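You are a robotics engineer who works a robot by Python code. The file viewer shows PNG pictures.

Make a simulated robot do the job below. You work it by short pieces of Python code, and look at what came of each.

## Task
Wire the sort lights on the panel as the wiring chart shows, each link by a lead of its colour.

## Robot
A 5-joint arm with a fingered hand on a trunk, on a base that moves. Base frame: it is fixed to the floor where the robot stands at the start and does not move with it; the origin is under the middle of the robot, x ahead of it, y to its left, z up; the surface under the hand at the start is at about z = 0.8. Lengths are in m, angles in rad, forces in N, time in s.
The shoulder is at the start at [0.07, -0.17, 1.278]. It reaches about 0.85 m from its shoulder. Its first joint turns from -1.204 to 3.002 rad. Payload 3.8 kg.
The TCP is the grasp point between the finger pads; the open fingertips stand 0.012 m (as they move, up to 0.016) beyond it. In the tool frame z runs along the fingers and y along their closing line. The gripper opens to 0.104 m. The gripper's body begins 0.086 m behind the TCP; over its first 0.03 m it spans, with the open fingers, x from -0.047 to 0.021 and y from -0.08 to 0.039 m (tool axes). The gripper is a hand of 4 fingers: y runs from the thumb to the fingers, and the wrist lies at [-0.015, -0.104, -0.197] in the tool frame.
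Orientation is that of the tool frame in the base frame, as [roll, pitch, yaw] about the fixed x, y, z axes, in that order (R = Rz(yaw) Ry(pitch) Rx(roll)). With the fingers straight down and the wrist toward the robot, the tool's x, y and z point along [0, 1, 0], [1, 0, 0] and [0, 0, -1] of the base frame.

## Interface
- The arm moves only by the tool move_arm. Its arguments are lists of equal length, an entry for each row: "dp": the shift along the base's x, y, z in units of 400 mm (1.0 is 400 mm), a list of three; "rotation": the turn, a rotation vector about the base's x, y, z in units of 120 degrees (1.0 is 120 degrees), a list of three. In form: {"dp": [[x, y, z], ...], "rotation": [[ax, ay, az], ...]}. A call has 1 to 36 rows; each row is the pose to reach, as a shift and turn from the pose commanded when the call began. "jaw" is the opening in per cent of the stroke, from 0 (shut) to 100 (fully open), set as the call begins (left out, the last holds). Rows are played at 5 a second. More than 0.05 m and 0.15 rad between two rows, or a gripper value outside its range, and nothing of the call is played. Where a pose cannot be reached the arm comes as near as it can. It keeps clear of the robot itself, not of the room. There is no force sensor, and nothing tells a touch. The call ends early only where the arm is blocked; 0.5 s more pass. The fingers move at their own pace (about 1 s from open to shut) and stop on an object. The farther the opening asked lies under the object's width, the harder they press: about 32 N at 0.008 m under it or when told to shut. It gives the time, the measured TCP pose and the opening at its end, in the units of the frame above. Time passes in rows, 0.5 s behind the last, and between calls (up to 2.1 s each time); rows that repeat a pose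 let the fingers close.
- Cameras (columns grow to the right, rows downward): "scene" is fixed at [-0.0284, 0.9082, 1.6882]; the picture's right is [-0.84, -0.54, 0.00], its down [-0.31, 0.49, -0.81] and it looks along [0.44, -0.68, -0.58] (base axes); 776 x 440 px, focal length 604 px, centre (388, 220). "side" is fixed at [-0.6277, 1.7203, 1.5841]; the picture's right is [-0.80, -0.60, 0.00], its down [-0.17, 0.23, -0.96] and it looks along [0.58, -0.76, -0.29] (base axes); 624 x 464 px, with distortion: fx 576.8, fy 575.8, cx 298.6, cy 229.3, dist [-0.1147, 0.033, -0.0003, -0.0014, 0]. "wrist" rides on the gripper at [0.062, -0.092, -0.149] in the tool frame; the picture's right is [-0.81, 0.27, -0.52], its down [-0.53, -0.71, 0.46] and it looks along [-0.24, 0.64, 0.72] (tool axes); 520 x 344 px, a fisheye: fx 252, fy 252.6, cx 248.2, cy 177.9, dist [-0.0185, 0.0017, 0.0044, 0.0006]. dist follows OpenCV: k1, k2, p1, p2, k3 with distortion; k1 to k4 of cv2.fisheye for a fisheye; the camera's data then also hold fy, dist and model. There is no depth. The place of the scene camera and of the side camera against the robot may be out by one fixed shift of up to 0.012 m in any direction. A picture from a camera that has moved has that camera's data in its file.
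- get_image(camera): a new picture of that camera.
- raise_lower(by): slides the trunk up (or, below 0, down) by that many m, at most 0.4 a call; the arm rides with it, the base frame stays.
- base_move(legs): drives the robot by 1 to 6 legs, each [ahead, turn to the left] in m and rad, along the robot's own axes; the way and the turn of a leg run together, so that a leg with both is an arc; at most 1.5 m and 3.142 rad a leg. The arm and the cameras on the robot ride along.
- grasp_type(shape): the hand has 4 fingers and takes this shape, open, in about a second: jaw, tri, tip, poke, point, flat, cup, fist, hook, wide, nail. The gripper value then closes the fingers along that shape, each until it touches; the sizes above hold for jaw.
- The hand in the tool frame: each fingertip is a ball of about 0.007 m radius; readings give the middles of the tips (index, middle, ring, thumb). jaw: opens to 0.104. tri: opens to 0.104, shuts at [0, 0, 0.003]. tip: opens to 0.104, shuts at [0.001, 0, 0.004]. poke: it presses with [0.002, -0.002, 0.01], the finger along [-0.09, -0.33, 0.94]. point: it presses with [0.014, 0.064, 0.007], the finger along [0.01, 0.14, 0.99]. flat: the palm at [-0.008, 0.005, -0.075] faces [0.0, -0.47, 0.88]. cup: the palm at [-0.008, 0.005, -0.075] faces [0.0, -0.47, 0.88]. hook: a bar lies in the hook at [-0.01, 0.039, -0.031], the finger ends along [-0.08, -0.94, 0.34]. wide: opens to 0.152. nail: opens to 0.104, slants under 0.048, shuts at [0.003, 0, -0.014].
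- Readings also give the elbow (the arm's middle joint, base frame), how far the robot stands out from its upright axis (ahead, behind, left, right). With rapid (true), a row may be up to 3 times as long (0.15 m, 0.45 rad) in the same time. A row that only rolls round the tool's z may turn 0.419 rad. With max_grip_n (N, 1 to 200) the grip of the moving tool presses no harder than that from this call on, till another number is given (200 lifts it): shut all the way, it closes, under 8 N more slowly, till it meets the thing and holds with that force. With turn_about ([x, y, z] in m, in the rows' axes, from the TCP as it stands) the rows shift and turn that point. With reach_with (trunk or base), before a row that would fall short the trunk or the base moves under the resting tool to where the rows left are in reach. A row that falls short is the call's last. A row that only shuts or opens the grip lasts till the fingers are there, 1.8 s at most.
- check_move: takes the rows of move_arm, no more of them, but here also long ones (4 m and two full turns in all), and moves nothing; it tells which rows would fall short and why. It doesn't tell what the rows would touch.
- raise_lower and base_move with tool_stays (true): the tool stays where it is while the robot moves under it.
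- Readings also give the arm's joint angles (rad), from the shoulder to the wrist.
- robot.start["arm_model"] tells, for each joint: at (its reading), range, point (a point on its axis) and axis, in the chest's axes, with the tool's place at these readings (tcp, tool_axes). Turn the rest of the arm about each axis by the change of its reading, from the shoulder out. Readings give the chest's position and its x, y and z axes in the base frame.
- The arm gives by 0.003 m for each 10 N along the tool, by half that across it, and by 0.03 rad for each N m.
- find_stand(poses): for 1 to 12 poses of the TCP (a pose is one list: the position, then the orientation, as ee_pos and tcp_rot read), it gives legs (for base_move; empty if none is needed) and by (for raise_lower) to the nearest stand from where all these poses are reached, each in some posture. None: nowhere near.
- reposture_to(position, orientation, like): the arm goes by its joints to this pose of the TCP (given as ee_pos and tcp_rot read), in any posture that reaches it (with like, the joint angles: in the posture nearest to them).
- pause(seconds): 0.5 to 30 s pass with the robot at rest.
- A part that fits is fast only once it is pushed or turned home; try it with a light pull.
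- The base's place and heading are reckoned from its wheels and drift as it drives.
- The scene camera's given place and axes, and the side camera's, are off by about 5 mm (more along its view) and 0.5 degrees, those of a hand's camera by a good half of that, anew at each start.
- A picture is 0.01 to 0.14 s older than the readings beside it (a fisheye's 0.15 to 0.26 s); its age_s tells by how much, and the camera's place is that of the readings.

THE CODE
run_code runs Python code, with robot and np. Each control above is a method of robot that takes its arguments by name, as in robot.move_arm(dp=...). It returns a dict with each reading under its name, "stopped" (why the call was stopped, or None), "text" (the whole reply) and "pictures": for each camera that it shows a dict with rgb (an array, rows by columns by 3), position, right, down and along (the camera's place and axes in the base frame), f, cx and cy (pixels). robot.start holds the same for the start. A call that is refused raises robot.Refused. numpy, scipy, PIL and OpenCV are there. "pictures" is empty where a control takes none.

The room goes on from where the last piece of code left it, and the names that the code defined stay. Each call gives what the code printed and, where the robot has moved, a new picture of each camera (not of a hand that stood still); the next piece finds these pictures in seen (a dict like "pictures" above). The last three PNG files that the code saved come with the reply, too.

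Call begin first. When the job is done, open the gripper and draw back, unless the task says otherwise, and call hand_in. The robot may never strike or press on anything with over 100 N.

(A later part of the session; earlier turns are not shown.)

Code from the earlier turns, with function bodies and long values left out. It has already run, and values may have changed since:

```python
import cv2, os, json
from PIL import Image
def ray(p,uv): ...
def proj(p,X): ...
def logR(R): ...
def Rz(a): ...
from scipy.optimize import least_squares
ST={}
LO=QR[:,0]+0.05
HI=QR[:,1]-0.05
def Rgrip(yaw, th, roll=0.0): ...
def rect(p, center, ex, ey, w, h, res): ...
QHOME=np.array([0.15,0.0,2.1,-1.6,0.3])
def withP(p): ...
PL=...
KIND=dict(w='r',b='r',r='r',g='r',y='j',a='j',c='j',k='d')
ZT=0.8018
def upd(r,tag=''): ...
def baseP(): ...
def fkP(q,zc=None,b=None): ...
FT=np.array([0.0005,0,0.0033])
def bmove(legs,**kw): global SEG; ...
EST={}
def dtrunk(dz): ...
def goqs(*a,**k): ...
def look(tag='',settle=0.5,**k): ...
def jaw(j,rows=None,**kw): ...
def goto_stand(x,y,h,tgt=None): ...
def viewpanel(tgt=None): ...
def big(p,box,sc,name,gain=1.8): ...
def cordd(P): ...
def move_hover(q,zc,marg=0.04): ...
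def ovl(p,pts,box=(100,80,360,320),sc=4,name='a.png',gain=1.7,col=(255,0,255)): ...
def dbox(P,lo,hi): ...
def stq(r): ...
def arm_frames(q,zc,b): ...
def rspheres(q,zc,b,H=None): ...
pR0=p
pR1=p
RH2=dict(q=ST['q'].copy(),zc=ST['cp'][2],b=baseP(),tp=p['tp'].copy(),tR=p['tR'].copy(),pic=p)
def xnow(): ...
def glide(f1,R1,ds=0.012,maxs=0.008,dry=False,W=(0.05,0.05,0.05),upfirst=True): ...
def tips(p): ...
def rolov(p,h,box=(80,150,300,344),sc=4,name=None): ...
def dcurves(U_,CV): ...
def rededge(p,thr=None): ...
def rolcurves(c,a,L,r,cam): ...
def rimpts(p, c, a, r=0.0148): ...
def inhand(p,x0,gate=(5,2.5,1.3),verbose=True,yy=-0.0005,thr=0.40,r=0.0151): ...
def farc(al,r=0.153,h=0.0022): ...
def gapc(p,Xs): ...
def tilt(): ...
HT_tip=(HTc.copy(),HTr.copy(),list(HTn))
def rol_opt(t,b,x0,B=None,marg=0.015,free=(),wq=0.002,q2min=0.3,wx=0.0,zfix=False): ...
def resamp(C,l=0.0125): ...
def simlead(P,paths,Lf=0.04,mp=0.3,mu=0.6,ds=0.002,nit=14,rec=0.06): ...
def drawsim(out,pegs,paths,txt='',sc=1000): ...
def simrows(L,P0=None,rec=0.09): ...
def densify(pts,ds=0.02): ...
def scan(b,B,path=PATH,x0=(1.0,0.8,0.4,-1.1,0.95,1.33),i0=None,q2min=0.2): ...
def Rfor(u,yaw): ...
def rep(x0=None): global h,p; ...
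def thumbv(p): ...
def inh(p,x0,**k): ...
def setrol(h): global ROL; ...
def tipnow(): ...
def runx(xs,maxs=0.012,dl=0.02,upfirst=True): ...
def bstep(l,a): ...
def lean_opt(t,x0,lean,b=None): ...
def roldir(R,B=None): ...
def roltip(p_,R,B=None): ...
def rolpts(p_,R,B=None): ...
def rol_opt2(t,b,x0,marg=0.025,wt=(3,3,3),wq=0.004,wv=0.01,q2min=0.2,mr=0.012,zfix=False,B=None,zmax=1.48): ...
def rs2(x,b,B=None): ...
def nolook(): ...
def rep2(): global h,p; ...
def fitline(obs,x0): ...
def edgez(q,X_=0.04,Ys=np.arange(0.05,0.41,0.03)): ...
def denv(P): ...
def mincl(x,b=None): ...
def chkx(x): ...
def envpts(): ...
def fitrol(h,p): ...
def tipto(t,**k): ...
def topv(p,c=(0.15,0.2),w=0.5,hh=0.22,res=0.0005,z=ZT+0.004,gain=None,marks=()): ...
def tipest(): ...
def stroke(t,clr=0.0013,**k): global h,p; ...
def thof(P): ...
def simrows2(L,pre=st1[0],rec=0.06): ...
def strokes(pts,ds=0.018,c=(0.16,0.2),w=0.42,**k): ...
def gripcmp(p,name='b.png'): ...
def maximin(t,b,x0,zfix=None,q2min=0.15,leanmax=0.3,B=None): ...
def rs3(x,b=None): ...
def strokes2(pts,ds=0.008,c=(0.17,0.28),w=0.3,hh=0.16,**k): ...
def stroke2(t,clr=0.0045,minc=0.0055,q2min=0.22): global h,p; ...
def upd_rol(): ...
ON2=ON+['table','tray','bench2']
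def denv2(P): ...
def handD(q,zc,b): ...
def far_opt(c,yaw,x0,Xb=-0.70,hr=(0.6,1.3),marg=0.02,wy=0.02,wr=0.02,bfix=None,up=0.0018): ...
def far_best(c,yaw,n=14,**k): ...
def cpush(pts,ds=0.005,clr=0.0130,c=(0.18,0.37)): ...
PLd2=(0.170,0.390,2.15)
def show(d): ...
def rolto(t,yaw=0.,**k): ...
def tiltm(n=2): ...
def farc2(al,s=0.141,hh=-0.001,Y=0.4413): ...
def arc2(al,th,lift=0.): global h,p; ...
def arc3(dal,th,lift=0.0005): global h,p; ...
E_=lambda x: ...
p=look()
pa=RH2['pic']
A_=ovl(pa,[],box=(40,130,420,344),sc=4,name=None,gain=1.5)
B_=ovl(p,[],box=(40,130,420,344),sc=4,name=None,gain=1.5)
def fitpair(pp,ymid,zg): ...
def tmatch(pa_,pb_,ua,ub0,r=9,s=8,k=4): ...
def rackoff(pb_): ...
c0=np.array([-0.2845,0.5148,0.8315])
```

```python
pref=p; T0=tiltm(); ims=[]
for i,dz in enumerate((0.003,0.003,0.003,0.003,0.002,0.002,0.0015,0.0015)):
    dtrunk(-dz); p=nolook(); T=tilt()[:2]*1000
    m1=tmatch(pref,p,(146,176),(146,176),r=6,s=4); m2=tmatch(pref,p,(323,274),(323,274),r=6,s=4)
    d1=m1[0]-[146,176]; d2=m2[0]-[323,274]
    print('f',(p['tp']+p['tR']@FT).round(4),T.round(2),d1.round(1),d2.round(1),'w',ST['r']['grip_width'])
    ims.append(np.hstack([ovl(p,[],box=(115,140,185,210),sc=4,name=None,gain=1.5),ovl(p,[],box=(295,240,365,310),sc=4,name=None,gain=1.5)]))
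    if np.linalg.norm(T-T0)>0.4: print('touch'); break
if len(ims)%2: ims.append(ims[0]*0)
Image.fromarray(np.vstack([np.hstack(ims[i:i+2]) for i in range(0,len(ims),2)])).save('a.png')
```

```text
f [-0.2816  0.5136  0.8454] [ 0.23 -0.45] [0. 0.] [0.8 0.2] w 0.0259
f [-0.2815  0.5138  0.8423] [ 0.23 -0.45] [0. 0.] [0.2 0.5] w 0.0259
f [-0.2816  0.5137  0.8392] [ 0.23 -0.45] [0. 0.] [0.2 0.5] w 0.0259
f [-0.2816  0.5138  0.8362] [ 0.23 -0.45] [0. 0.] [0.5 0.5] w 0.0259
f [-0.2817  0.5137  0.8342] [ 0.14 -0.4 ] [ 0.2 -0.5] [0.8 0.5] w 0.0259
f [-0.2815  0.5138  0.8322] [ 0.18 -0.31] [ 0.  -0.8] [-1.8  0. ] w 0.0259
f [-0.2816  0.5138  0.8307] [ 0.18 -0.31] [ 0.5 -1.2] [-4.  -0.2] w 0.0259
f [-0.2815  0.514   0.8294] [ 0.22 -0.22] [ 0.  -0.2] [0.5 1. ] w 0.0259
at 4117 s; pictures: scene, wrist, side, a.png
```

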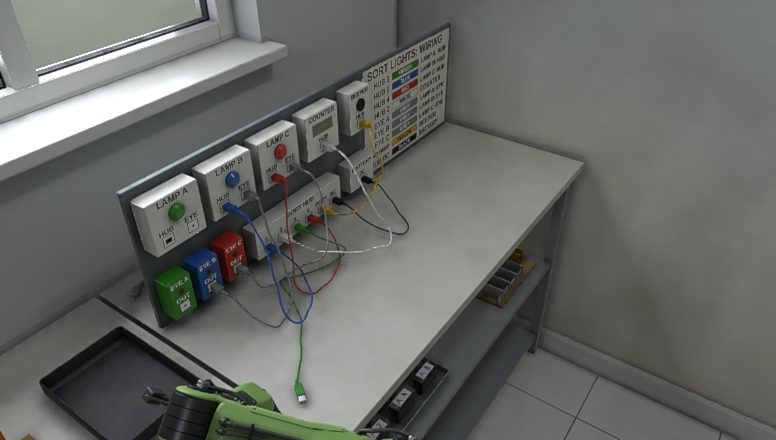

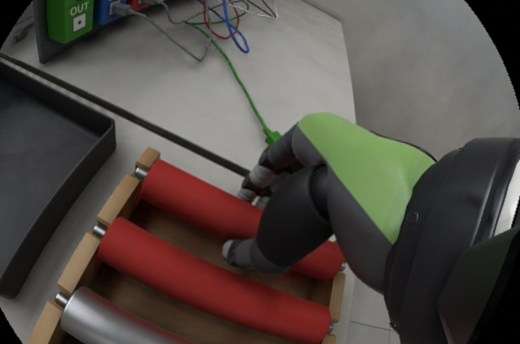

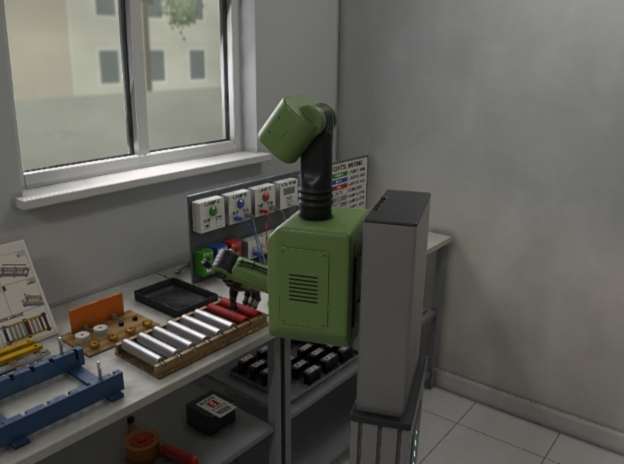

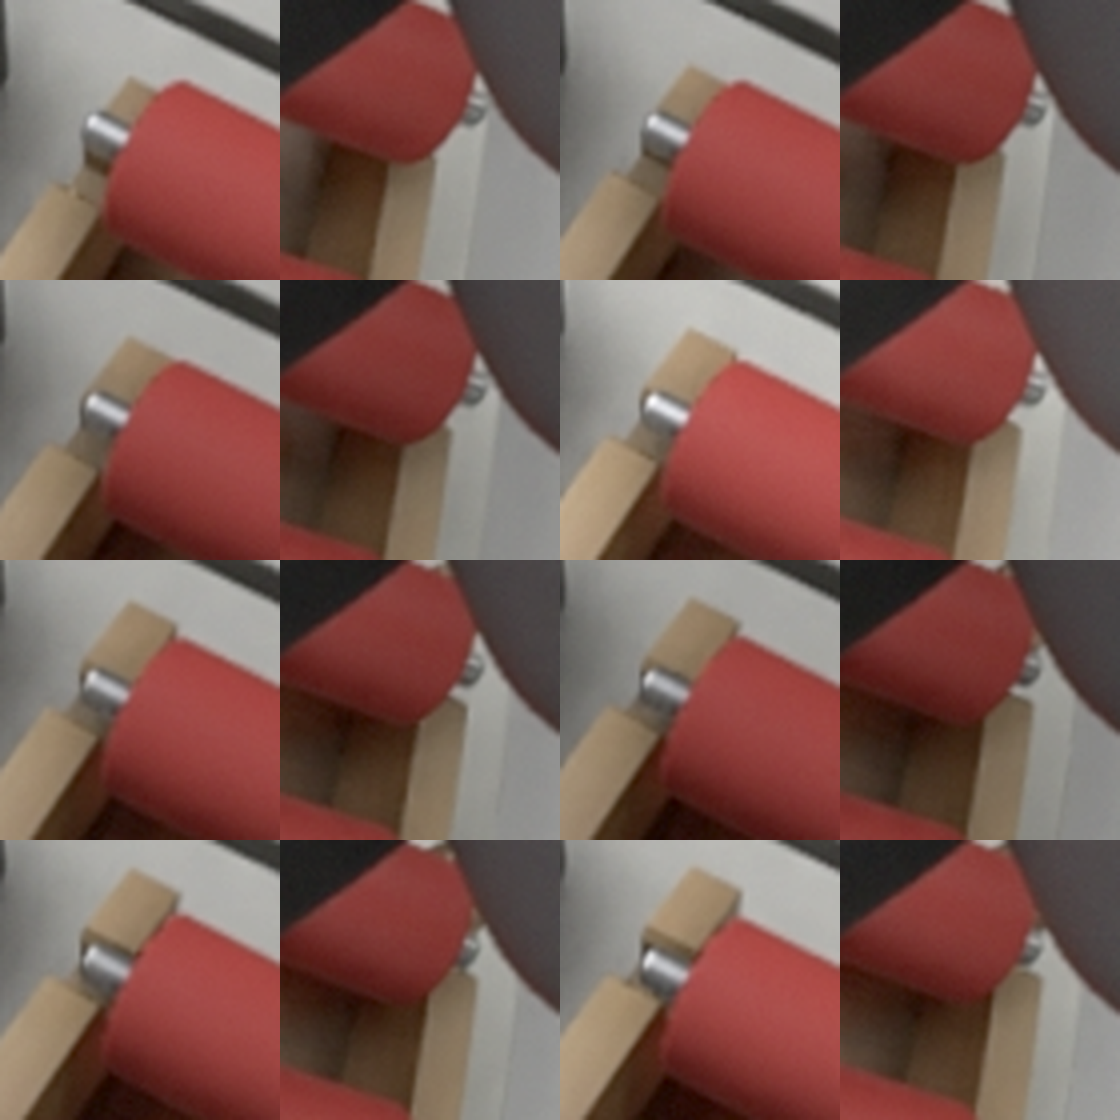

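```python
T0=tiltm()
for dz in (0.0008,0.0008):
    dtrunk(-dz); T=tiltm(); print(T0.round(2),T.round(2))
    if np.linalg.norm(T-T0)>0.33: print('touch'); break
jaw(0,rows=2,max_grip_n=4); jaw(29,rows=3); jaw(35,rows=3); p=nolook(); pq=p
dtrunk(0.02); dtrunk(0.07); p=look()
A_=ovl(pa,[],box=(40,130,420,344),sc=3,name=None,gain=1.5); B_=ovl(pq,[],box=(40,130,420,344),sc=3,name=None,gain=1.5)
Image.fromarray(np.vstack([A_,B_])).save('a.png')
tv=lambda pp:rect(withP(pp),[-0.285,0.56,0.8315],[0,-1,0],[-1,0,0],0.26,0.26,0.0005)
Image.fromarray(np.hstack([tv(pR0),tv(pR1),tv(p)])).save('b.png')
```

```text
[ 0.22 -0.22] [ 0.16 -0.13]
[ 0.22 -0.22] [ 0.2  -0.04]
loc n=7 med=0.07 max=0.26 dcam [-0.9 -0.7 -0.3] seg [-0.8482 -0.0369 -0.0879]
at 4127 s; pictures: scene, wrist, side, a.png, b.png
```

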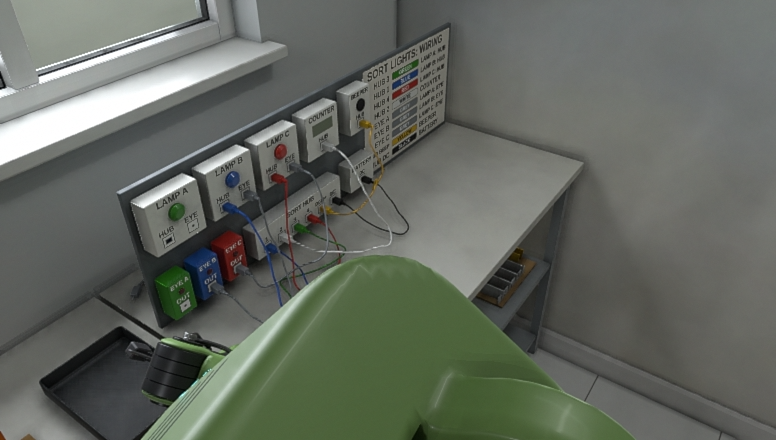

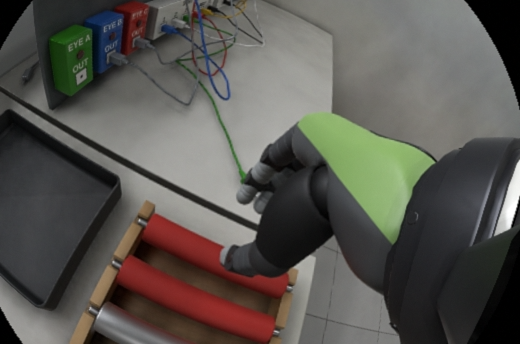

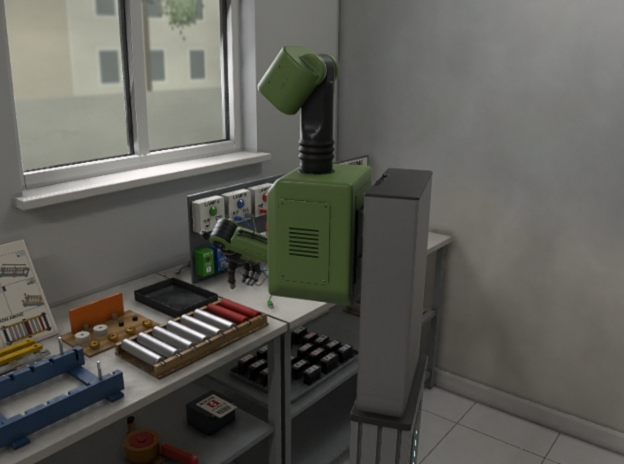

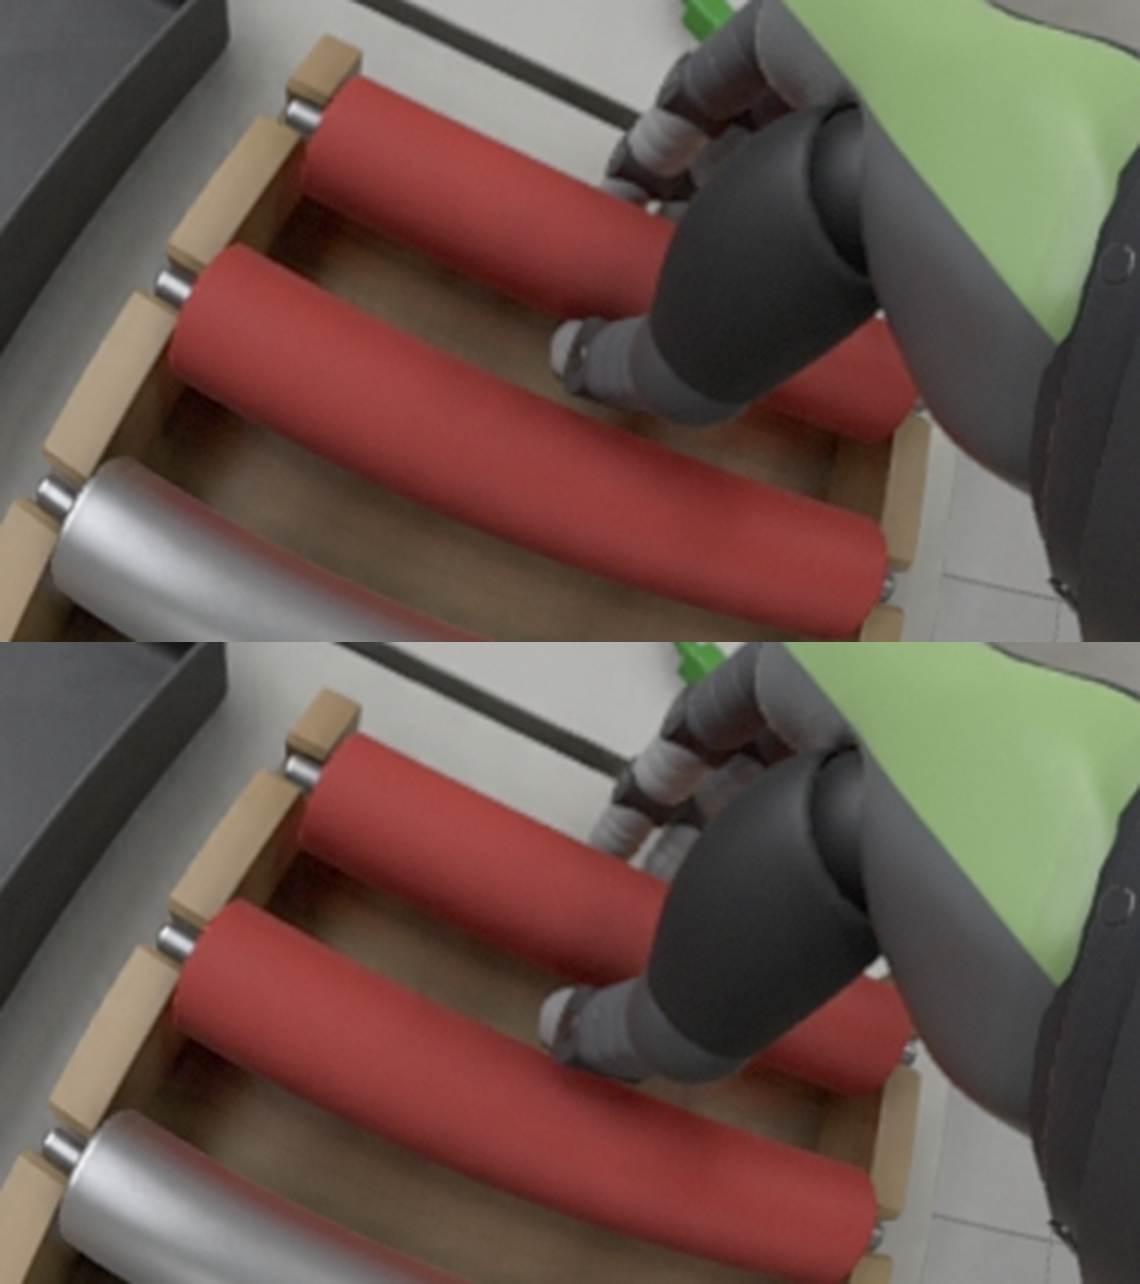

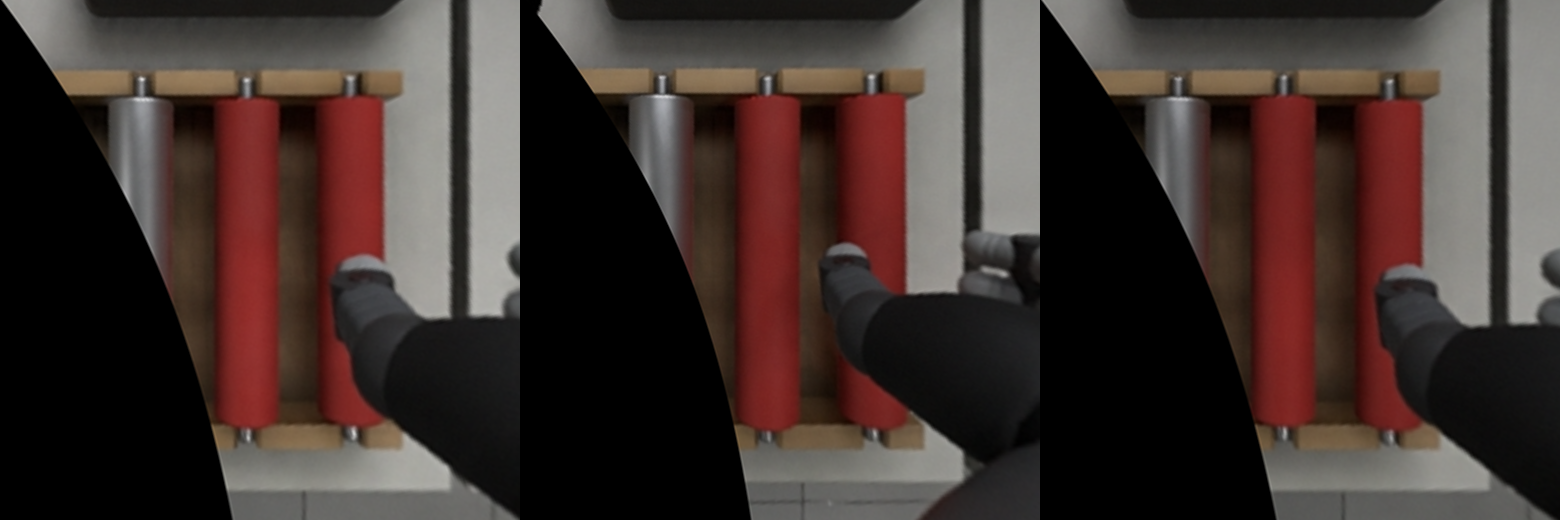

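```python
upd(robot.grasp_type(shape='tip'),'shape'); jaw(26,rows=4); KIND['d']='j'
print(ST['r']['fingertips'],ST['r']['stands out'],QHOME)
for Xb in (-0.78,-0.75,-0.72):
    out=far_best(PLd2[:2],PLd2[2],n=16,marg=0.017,wy=0.02,Xb=Xb,hr=(0.5,1.5)); print(Xb)
    for r_ in (out[0],out[2],out[4]): print('   %.5f'%r_[1],r_[2])
```

```text
[[-0.0006, 0.0212, 0.0043], [-0.0077, -0.0042, -0.0482], [-0.025, -0.0073, -0.0552], [0.0007, -0.0228, 0.001]] [0.516, 0.272, 0.309, 0.53] [ 0.15  0.    2.1  -1.6   0.3 ]
-0.78
   0.00008 q [ 0.88  1.28  0.3  -0.79 -0.37] zc 1.00 b [-0.78  0.5   1.24] err 1.4 skew -0.21 roll -0.06 hand [ 0.25 -0.75 -0.62] y [0.93 0.36] | flange-board 8 cam-tray 11 pip-table 16
   0.00008 q [ 0.88  1.28  0.3  -0.79 -0.37] zc 1.00 b [-0.78  0.5   1.24] err 1.4 skew -0.21 roll -0.06 hand [ 0.25 -0.75 -0.62] y [0.93 0.36] | flange-board 8 cam-tray 11 pip-table 16
   0.00008 q [ 0.88  1.28  0.3  -0.79 -0.37] zc 1.00 b [-0.78  0.5   1.24] err 1.4 skew -0.21 roll -0.06 hand [ 0.25 -0.75 -0.62] y [0.93 0.36] | flange-board 8 cam-tray 11 pip-table 16
-0.75
   0.00002 q [ 0.77  1.1   0.51 -0.87 -0.28] zc 1.05 b [-0.75  0.59  0.99] err 0.2 skew -0.29 roll -0.07 hand [ 0.18 -0.75 -0.64] y [0.96 0.28] | pip-table 16 flange-board 16 cam-tray 17
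   0.00002 q [ 0.71  1.11  0.51 -0.88 -0.21] zc 1.07 b [-0.75  0.56  1.04] err 0.2 skew -0.29 roll -0.07 hand [ 0.18 -0.75 -0.64] y [0.96 0.28] | pip-table 16 flange-board 16 cam-tray 17
   0.00002 q [ 1.    1.17  0.3  -0.75 -0.52] zc 1.02 b [-0.75  0.67  0.96] err 0.2 skew -0.29 roll -0.07 hand [ 0.18 -0.75 -0.64] y [0.96 0.28] | pip-table 16 flange-board 16 cam-tray 17
-0.72
   0.00002 q [ 0.38  1.06  0.54 -0.87  0.17] zc 1.18 b [-0.72  0.46  1.2 ] err 0.2 skew -0.29 roll -0.07 hand [ 0.18 -0.75 -0.64] y [0.96 0.28] | pip-table 16 flange-board 16 cam-tray 17
   0.00002 q [ 0.53  1.03  0.4  -0.64 -0.07] zc 1.17 b [-0.72  0.62  0.98] err 0.2 skew -0.29 roll -0.07 hand [ 0.18 -0.75 -0.64] y [0.96 0.28] | pip-table 16 flange-board 16 cam-tray 17
   0.00002 q [ 0.72  0.96  0.52 -0.81 -0.27] zc 1.13 b [-0.72  0.62  0.86] err 0.2 skew -0.28 roll -0.10 hand [ 0.15 -0.73 -0.67] y [0.95 0.29] | pip-table 16 flange-board 16 cam-tray 28
at 4130 s; pictures: scene, wrist, side
```

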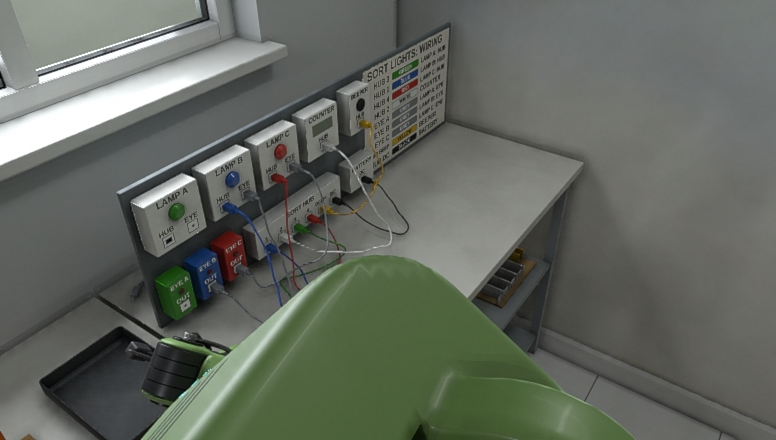

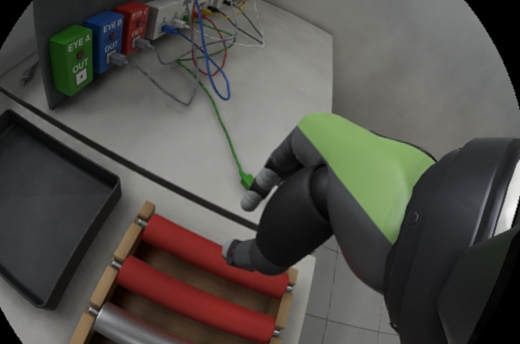

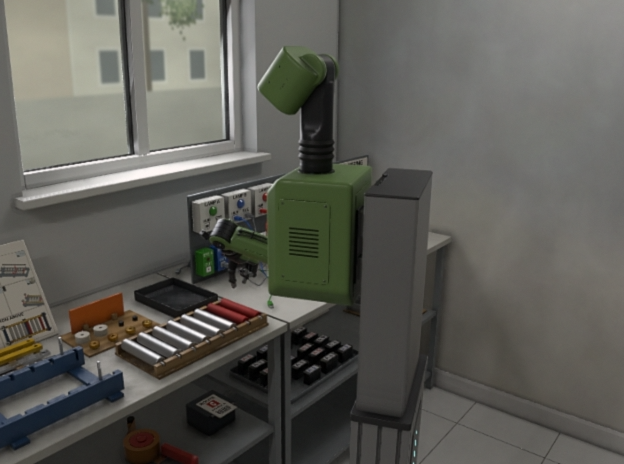

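```python
A_=big(p,'a.png') if False else None
im1=ovl(p,[],box=(0,80,160,320),sc=4,name=None,gain=1.8); im2=ovl(pa,[],box=(0,20,160,260),sc=4,name=None,gain=1.8)
Image.fromarray(np.hstack([im1,im2])).save('a.png')
ims=[]
for z_ in (0.825,0.835,0.845):
    a1=rect(withP(p),[-0.08,0.54,z_],[0,-1,0],[-1,0,0],0.2,0.24,0.0005).astype(float).mean(2); a2=rect(withP(pa),[-0.08,0.54,z_],[0,-1,0],[-1,0,0],0.2,0.24,0.0005).astype(float).mean(2)
    ims.append(np.clip(np.dstack([a1,a2,a2])*2,0,255).astype(np.uint8))
Image.fromarray(np.hstack(ims)).save('b.png')
print(p['P']['position'],pa['P']['position'])
```

```text
[-0.2559  0.6063  1.0793] [-0.257   0.6067  0.9863]
at 4130 s; pictures: a.png, b.png
```

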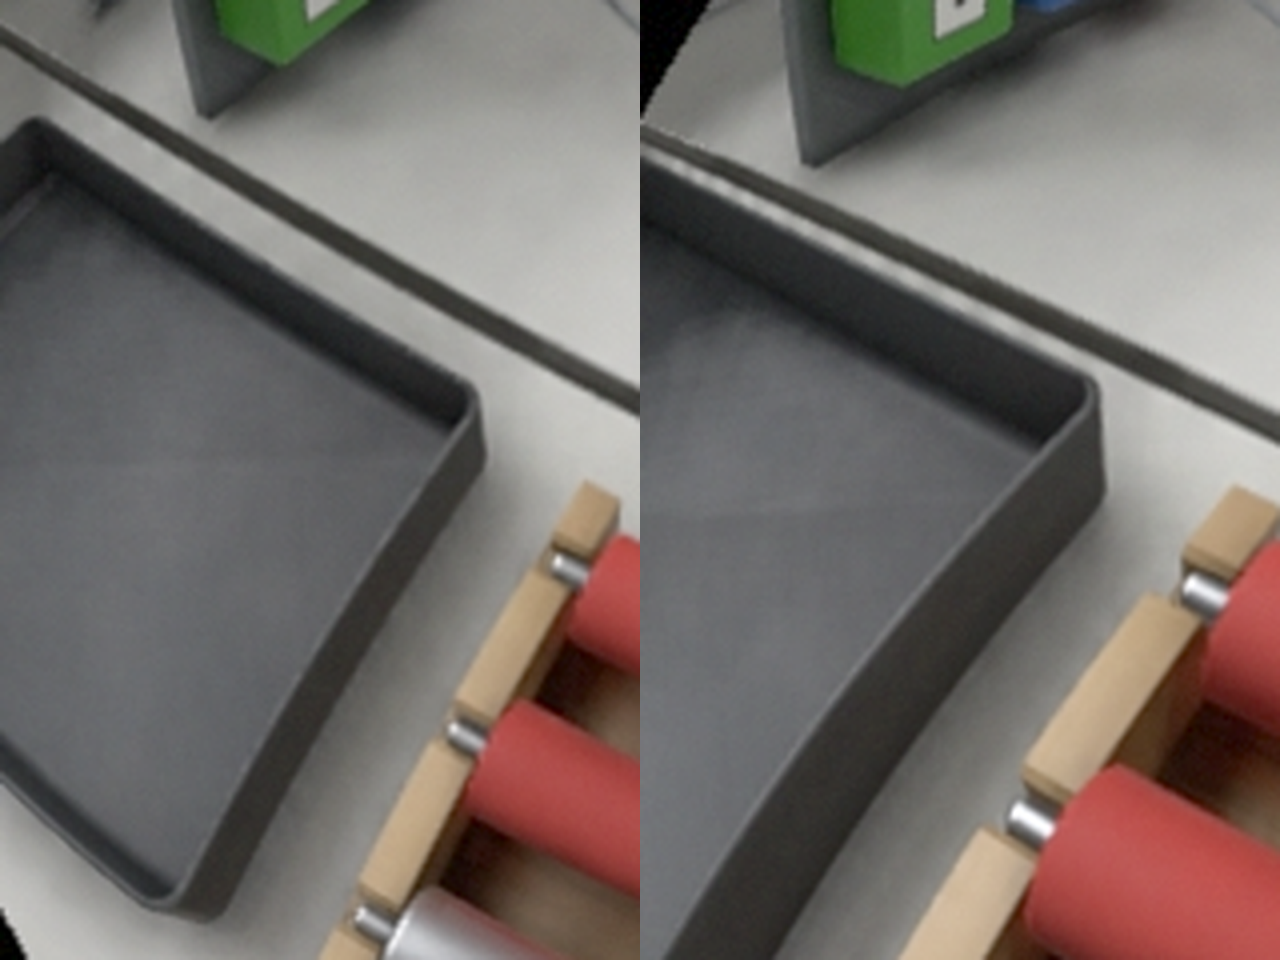

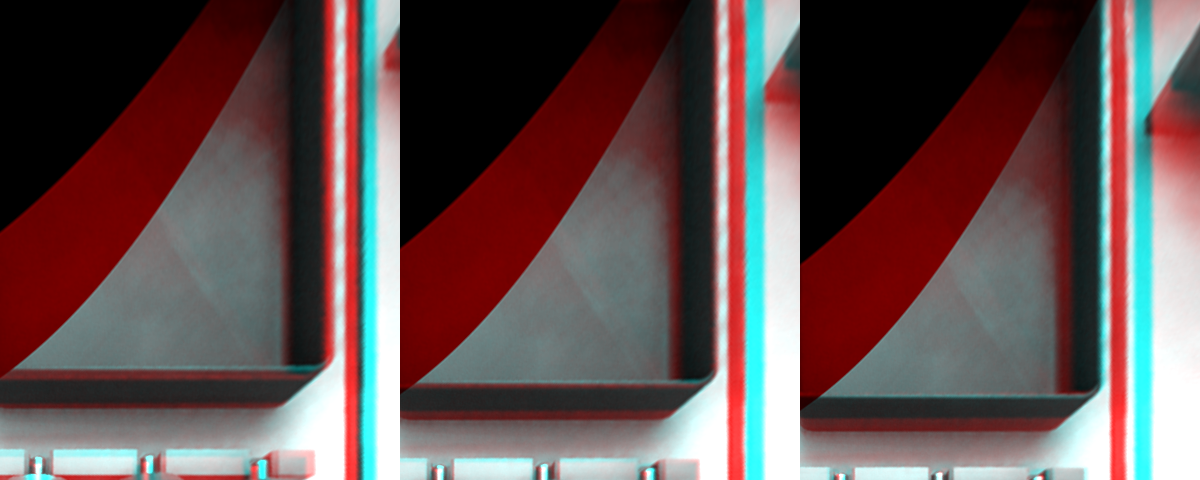

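```python
def denv2(P):
    D=denv(P)
    return np.vstack([D,(P[:,2]-ZT)[None],dbox(P,[-0.152,0.478,0.7],[0.105,0.665,0.839])[None],dbox(P,[-0.42,0.47,0.7],[-0.15,1.3,0.86])[None]])
for bb in ([-0.725,0.58,1.0],[-0.725,0.55,1.0],[-0.725,0.61,0.95],[-0.735,0.58,1.0],[-0.715,0.58,1.0]):
    x_,c_,s_=far_opt(PLd2[:2],PLd2[2],np.array([0.6,1.05,0.5,-0.8,-0.1,1.14,0.58,1.0]),marg=0.02,wy=0.012,bfix=np.array(bb)); print('%.5f'%c_,s_)
dtrunk(0.08)
p=goto_stand(-0.833,0.412,1.0); print(baseP(),ST['r']['stands out'])
```

```text
0.00001 q [ 0.57  1.05  0.51 -0.84  0.02] zc 1.14 b [-0.72  0.58  1.  ] err 0.1 skew -0.38 roll -0.03 hand [ 0.12 -0.71 -0.69] y [0.98 0.19] | pip-table 19 flange-board 20 cam-tray 20
0.00001 q [ 0.57  1.05  0.65 -0.98  0.02] zc 1.11 b [-0.72  0.55  1.  ] err 0.1 skew -0.38 roll -0.03 hand [ 0.12 -0.71 -0.69] y [0.98 0.19] | pip-table 19 flange-board 20 cam-tray 20
0.00001 q [ 0.62  1.04  0.51 -0.82 -0.05] zc 1.13 b [-0.72  0.61  0.95] err 0.1 skew -0.38 roll -0.03 hand [ 0.12 -0.71 -0.69] y [0.98 0.19] | pip-table 19 flange-board 20 cam-tray 20
0.00001 q [ 0.66  1.08  0.51 -0.88 -0.07] zc 1.10 b [-0.74  0.58  1.  ] err 0.1 skew -0.38 roll -0.03 hand [ 0.12 -0.71 -0.69] y [0.98 0.19] | pip-table 19 flange-board 20 cam-tray 20
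0.00001 q [ 0.49  1.03  0.53 -0.82  0.09] zc 1.17 b [-0.72  0.58  1.  ] err 0.1 skew -0.38 roll -0.03 hand [ 0.12 -0.71 -0.69] y [0.98 0.19] | pip-table 19 flange-board 20 cam-tray 20
  path [(0.101, 'tip'), (0.131, 'tip')] ends (0.141, 'tip') (0.346, 'fore')
base [-0.8331  0.4012  1.004 ] t 4146.7
view q [ 0.05  0.83  1.53 -1.14 -1.49] tcp [-0.05   0.456  1.038] cam [-0.216  0.416  1.111] pix [45. 88.] [(0.137, 'palm2'), (0.043, 'tip'), (0.949, 'upper')]
  path [(0.085, 'tip'), (0.043, 'tip')] ends (0.3, 'palm2') (0.043, 'tip')
loc n=15 med=0.06 max=0.16 dcam [ 4.9  3.7 -0.6] seg [-0.8413 -0.0359 -0.0838]
base [-0.8279  0.4022  1.0081]
[-0.8279  0.4022  1.0081] [0.506, 0.272, 0.309, 0.648]
at 4152 s; pictures: scene, wrist, side
```

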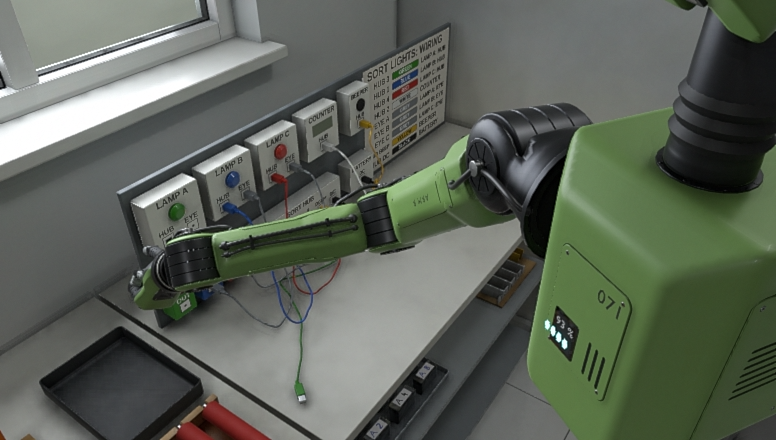

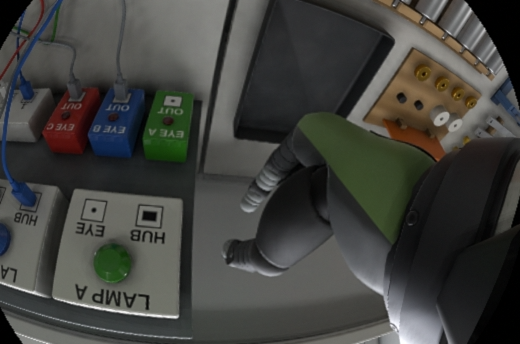

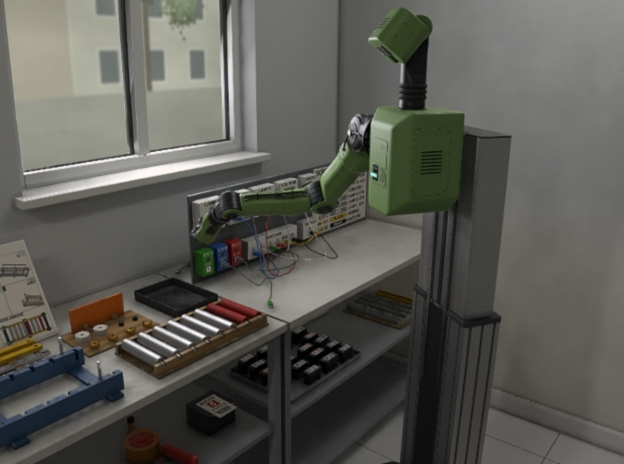

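```python
move_hover(np.array(QHOME),1.40)
bmove([[0.192,0]]); EST.clear(); print(baseP())
p=viewpanel(None); print(baseP(),ST['r']['stands out'])
bP=baseP().copy()
xP,c_,s_=far_opt(PLd2[:2],PLd2[2],np.array([0.6,1.05,0.5,-0.8,-0.1,1.14,0.58,1.0]),marg=0.019,wy=0.015,bfix=bP); print(s_); xP=xP[:6]
```

```text
path [(0.092, 'tip'), (0.051, 'thumb')] ends (0.042, 'tip') (0.304, 'palm2')
[-0.7267  0.5635  1.0094]
view q [-0.82  1.2   1.93 -1.22 -1.11] tcp [-0.079  0.461  0.994] cam [-0.227  0.434  1.102] pix [150. 102.] [(0.089, 'palm2'), (0.05, 'palm2'), (0.985, 'upper')]
  path [(0.04, 'tip'), (0.05, 'palm2')] ends (0.295, 'upper') (0.05, 'palm2')
loc n=17 med=0.09 max=0.14 dcam [ 0.1 -0.2 -0.5] seg [-0.8412 -0.036  -0.0839]
base [-0.7246  0.5648  1.0093]
[-0.7246  0.5648  1.0093] [0.282, 0.272, 0.309, 0.621]
q [ 0.55  1.04  0.54 -0.85  0.  ] zc 1.14 b [-0.72  0.56  1.01] err 0.1 skew -0.34 roll -0.05 hand [ 0.13 -0.72 -0.68] y [0.97 0.23] | pip-table 18 flange-board 18 cam-tray 19
at 4169 s; pictures: scene, wrist, side
```

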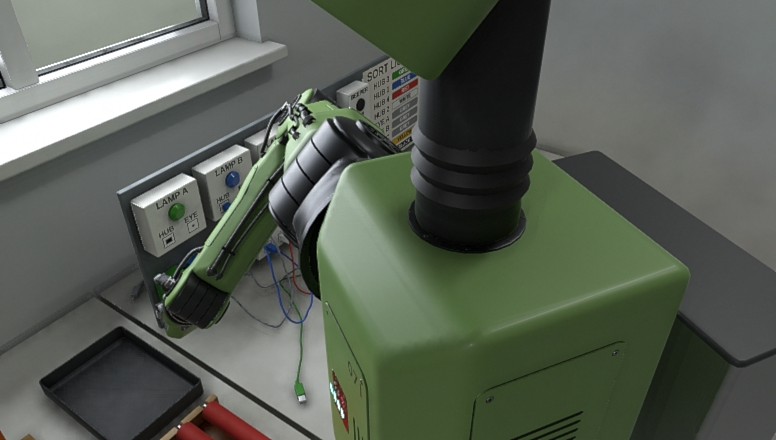

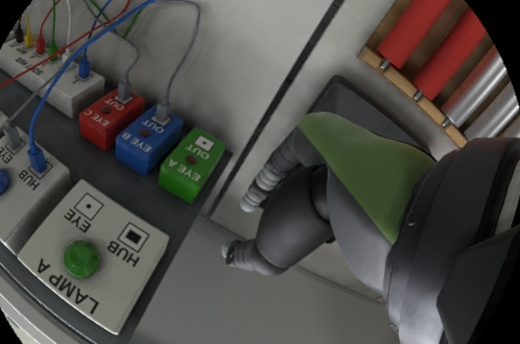

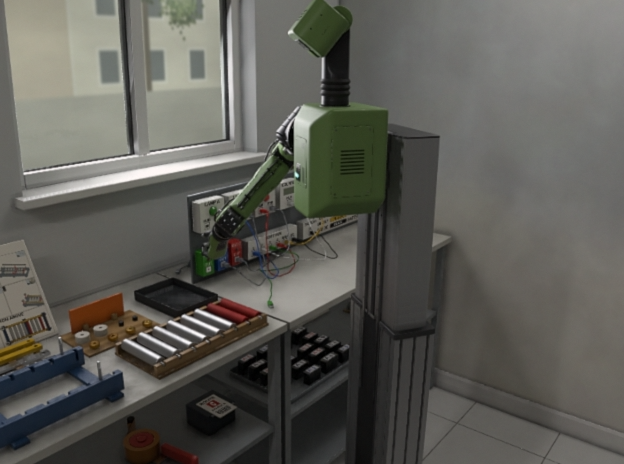

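```python
def hand_wp(f,x0,b,Rp=None,marg=0.03,wR=0.02,wq=0.004,zfix=False,zmax=1.48,q2min=0.4):
    def F(x):
        D,nm,p_,R=handD(x[:5],x0[5] if zfix else x[5],b)
        return np.r_[2*(p_+R@FT-f),np.minimum(D.min(1)-marg,0),(wR*logR(R@Rp.T) if Rp is not None else []),wq*(x-x0)]
    lo=np.r_[LO,1.0];hi=np.r_[HI,zmax]; lo[2]=q2min
    x=least_squares(F,np.clip(x0,lo+1e-4,hi-1e-4),bounds=(lo,hi),max_nfev=60).x
    if zfix: x[5]=x0[5]
    return x
def hs2(x,b=None):
    b=baseP() if b is None else b
    D,nm,p_,R=handD(x[:5],x[5],b); k=np.argsort(D.min(1))[:3]
    return 'q %s zc %.3f f %s hand %s y %s | %s'%(x[:5].round(2),x[5],(p_+R@FT).round(3),R[:,2].round(2),R[:,1].round(2),' '.join('%s-%s %.0f'%(nm[D[i].argmin()],ON2[i],D[i].min()*1000) for i in k))
def hclr(xs,b=None,n=8):
    b=baseP() if b is None else b; best=(9,)
    for a_,b_ in zip(xs[:-1],xs[1:]):
        for u_ in np.linspace(0,1,n):
            x=a_+(b_-a_)*u_; D,nm,_,_=handD(x[:5],x[5],b); i,j=np.unravel_index(D.argmin(),D.shape); best=min(best,(round(D.min(),3),nm[j],ON2[i]))
    return best
RP=fkP(xP[:5],xP[5],bP)[1]
x_=xP.copy(); x_[5]+=0.13; XA=[x_]; print(hs2(x_))
for f_ in [(0.15,0.43,0.945),(0.11,0.48,0.96),(0.04,0.52,0.98),(-0.05,0.53,1.0)]:
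    x_=hand_wp(np.array(f_),x_,bP,RP,marg=0.05,wR=0.01,zfix=True); XA.append(x_); print(hs2(x_))
print(hs2(xnow())); xa=XA[-1].copy(); xa[5]=ST['cp'][2]; print(hs2(xa),hclr([xnow(),xa]),hclr(XA))
```

```text
q [ 0.55  1.04  0.54 -0.85  0.  ] zc 1.273 f [0.17 0.39 0.94] hand [ 0.13 -0.72 -0.68] y [ 0.97  0.23 -0.05] | flange-board 18 flange-lamps 36 ring2-wall 39
q [ 0.71  1.01  0.52 -1.07  0.34] zc 1.273 f [0.151 0.431 0.945] hand [-0.05 -0.49 -0.87] y [ 0.99 -0.13  0.02] | thumb-board 42 pip-wall 50 flange-lamps 59
q [ 0.44  0.98  1.   -1.37  0.13] zc 1.273 f [0.11 0.48 0.96] hand [ 0.01 -0.73 -0.69] y [ 0.98  0.13 -0.12] | thumbtip-board 50 thumbtip-lamps 68 ring2-wall 93
q [ 0.25  0.99  1.43 -1.69  0.23] zc 1.273 f [0.04 0.52 0.98] hand [ 0.04 -0.77 -0.63] y [ 0.98  0.15 -0.12] | thumbtip-board 79 thumbtip-lamps 89 thumbtip-table 100
q [-0.03  1.07  1.9  -1.96  0.42] zc 1.273 f [-0.05  0.53  1.  ] hand [ 0.14 -0.81 -0.57] y [ 0.98  0.21 -0.05] | thumbtip-table 100 ftip-lamps 111 ftip-board 116
q [-0.82  1.21  1.93 -1.22 -1.1 ] zc 1.400 f [-0.072  0.461  0.994] hand [ 0.98 -0.17 -0.08] y [-0.09 -0.06 -0.99] | thumbtip-lamps 75 ring2-bench2 92 thumbtip-table 100
q [-0.03  1.07  1.9  -1.96  0.42] zc 1.400 f [-0.05   0.53   1.127] hand [ 0.14 -0.81 -0.57] y [ 0.98  0.21 -0.05] | thumbtip-table 100 ftip-lamps 111 ftip-board 116 (np.float64(0.063), 'thumbtip', 'lamps') (np.float64(0.018), 'flange', 'board')
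at 4169 s; pictures: none, as the robot has not moved
```

```python
def cordclr(x,b=None):
    b=baseP() if b is None else b; P,rad,nm,_,_=rspheres(x[:5],x[5],b,HT_tip); d=cordd(P)-rad; return round(d.min(),3),nm[d.argmin()]
print([cordclr(x_) for x_ in XA+[xa,xP]]); print('elbow',[arm_frames(x_[:5],x_[5],bP)[2][2].round(2) for x_ in XA+[xP]])
jaw(30,rows=1)
goqs([xa[:5]],dl=0.025,da=0.09,minc=None); dtrunk(XA[-1][5]-ST['cp'][2]); p=look(); pA4=p; print(hs2(xnow()))
goqs([XA[3][:5],XA[2][:5]],dl=0.02,da=0.07,minc=None); p=look(); pA2=p; print(hs2(xnow()))
ovl(p,np.vstack([envpts(),[[0.17,0.39,ZT+0.0065]]]),box=(0,0,400,344),sc=3,name='a.png',gain=2);
```

```text
[(np.float64(-0.043), 'thumbtip'), (np.float64(-0.009), 'ring'), (np.float64(0.049), 'thumbtip'), (np.float64(0.088), 'fore'), (np.float64(0.098), 'thumbtip'), (np.float64(0.098), 'thumbtip'), (np.float64(-0.043), 'thumbtip')]
elbow [array([-0.24,  0.48,  1.14]), array([-0.23,  0.5 ,  1.16]), array([-0.25,  0.47,  1.12]), array([-0.26,  0.45,  1.1 ]), array([-0.28,  0.4 ,  1.11]), array([-0.24,  0.48,  1.01])]
loc n=9 med=0.10 max=0.20 dcam [ 1.3 -0.1 -0.2] seg [-0.8403 -0.0364 -0.0834]
q [-0.03  1.06  1.9  -1.95  0.42] zc 1.277 f [-0.049  0.531  1.002] hand [ 0.15 -0.81 -0.57] y [ 0.98  0.21 -0.05] | thumbtip-table 100 ftip-lamps 111 ftip-board 116
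localize: too few 0
q [ 0.45  0.98  0.99 -1.36  0.13] zc 1.277 f [0.111 0.48  0.963] hand [ 0.01 -0.73 -0.69] y [ 0.98  0.14 -0.12] | thumbtip-board 51 thumbtip-lamps 68 ring2-wall 92
at 4180 s; pictures: scene, wrist, side, a.png
```

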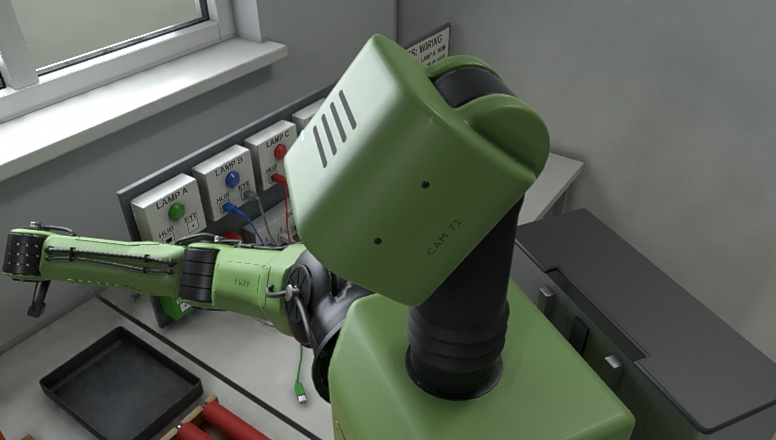

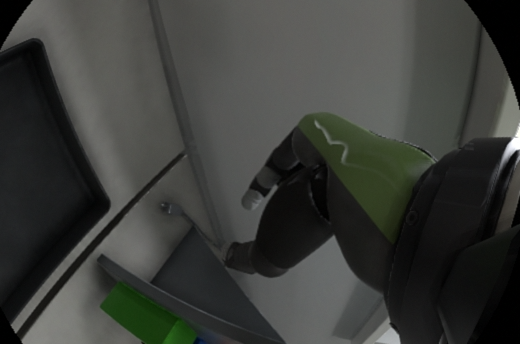

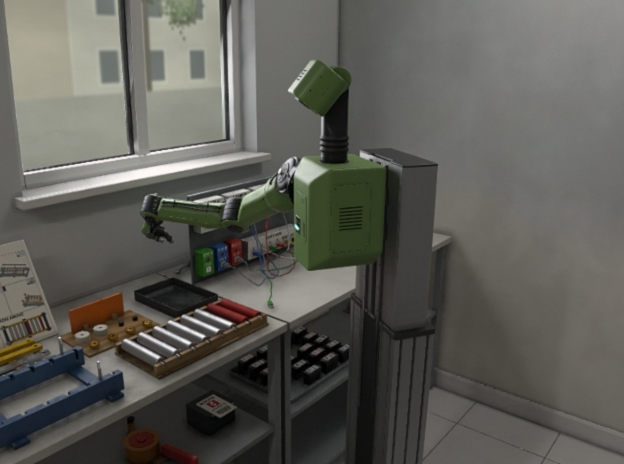

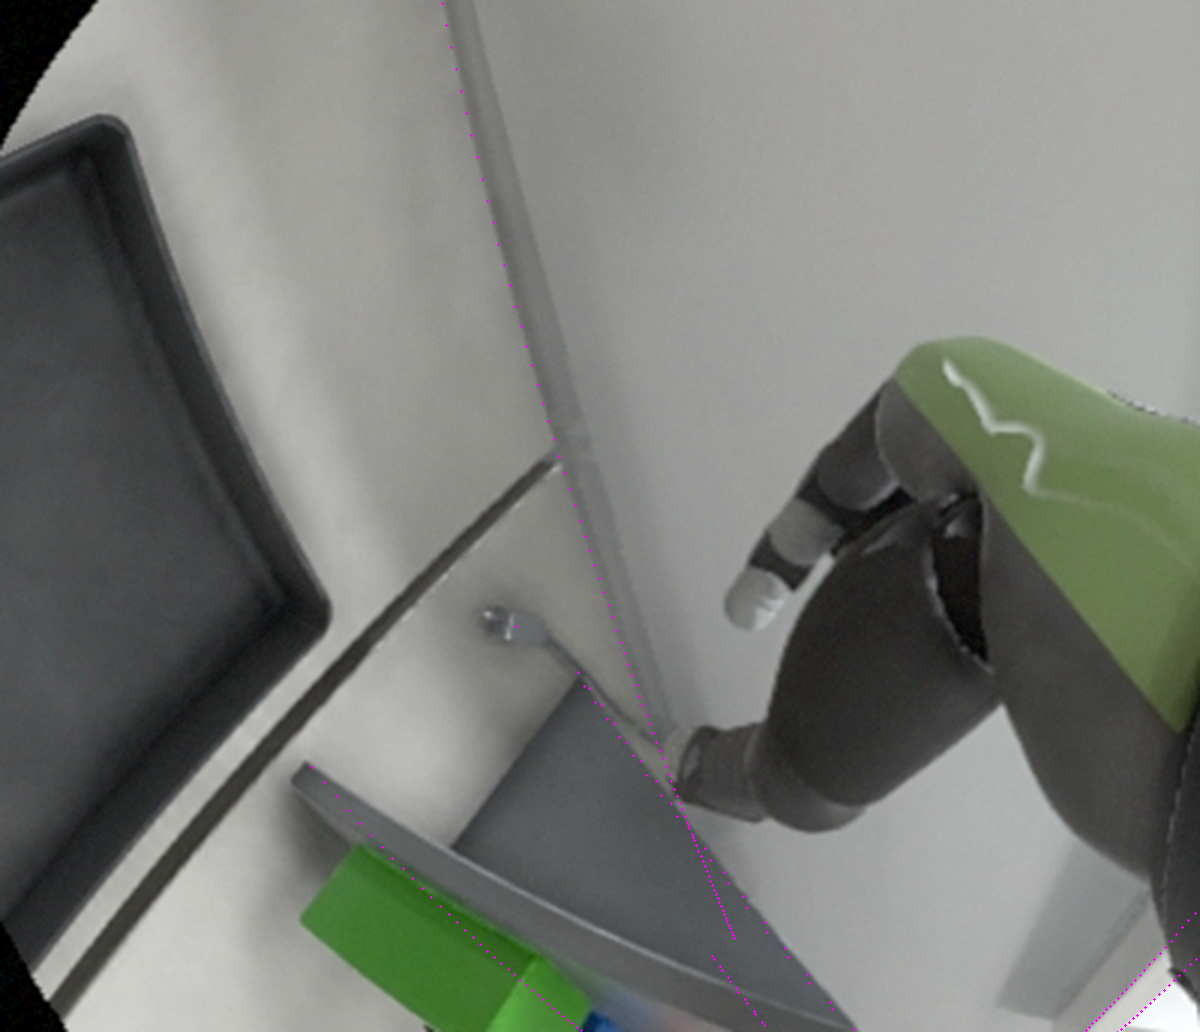

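```python
xm=(XA[2]+XA[0])/2; print(hclr([xnow(),xm,XA[0]]))
goqs([xm[:5],XA[0][:5]],dl=0.015,da=0.05,minc=None); pB0=nolook(); print(hs2(xnow()))
dtrunk(-0.08); p=nolook(); pB1=p; print(hs2(xnow()),tips(p))
PL['d2']=np.array(PLd2)
ims=[]
for pp in (pB0,pB1):
    u=proj(pp['P'],np.array([[0.17,0.39,ZT+0.0065]]))[0].astype(int)
    c_=np.array([0.17,0.39,ZT+0.0065]); pts=[c_+Rz(2.15)@np.array([sx*0.013,sy*0.007,sz*0.0065]) for sx in (-1,1) for sy in (-1,1) for sz in (-1,1)]+[c_+Rz(2.15)@np.array([0.027,0,0])]
    ims.append(ovl(pp,pts,box=(u[0]-40,u[1]-40,u[0]+40,u[1]+40),sc=9,name=None,gain=2.3))
Image.fromarray(np.hstack(ims)).save('a.png')
```

```text
(np.float64(0.019), 'flange', 'board')
q [ 0.55  1.04  0.54 -0.85  0.  ] zc 1.276 f [0.17  0.39  0.945] hand [ 0.13 -0.73 -0.68] y [ 0.97  0.22 -0.05] | flange-board 19 flange-lamps 36 ring2-wall 39
q [ 0.55  1.04  0.55 -0.85  0.  ] zc 1.196 f [0.17  0.39  0.865] hand [ 0.13 -0.73 -0.67] y [ 0.97  0.23 -0.05] | flange-board 19 flange-lamps 36 ring2-wall 39 w 0.0334 idx [-0.0002  0.0225  0.0044] th [ 0.0008 -0.0239  0.0014] f [0.1705 0.3897 0.8644]
at 4185 s; pictures: scene, wrist, side, a.png
```

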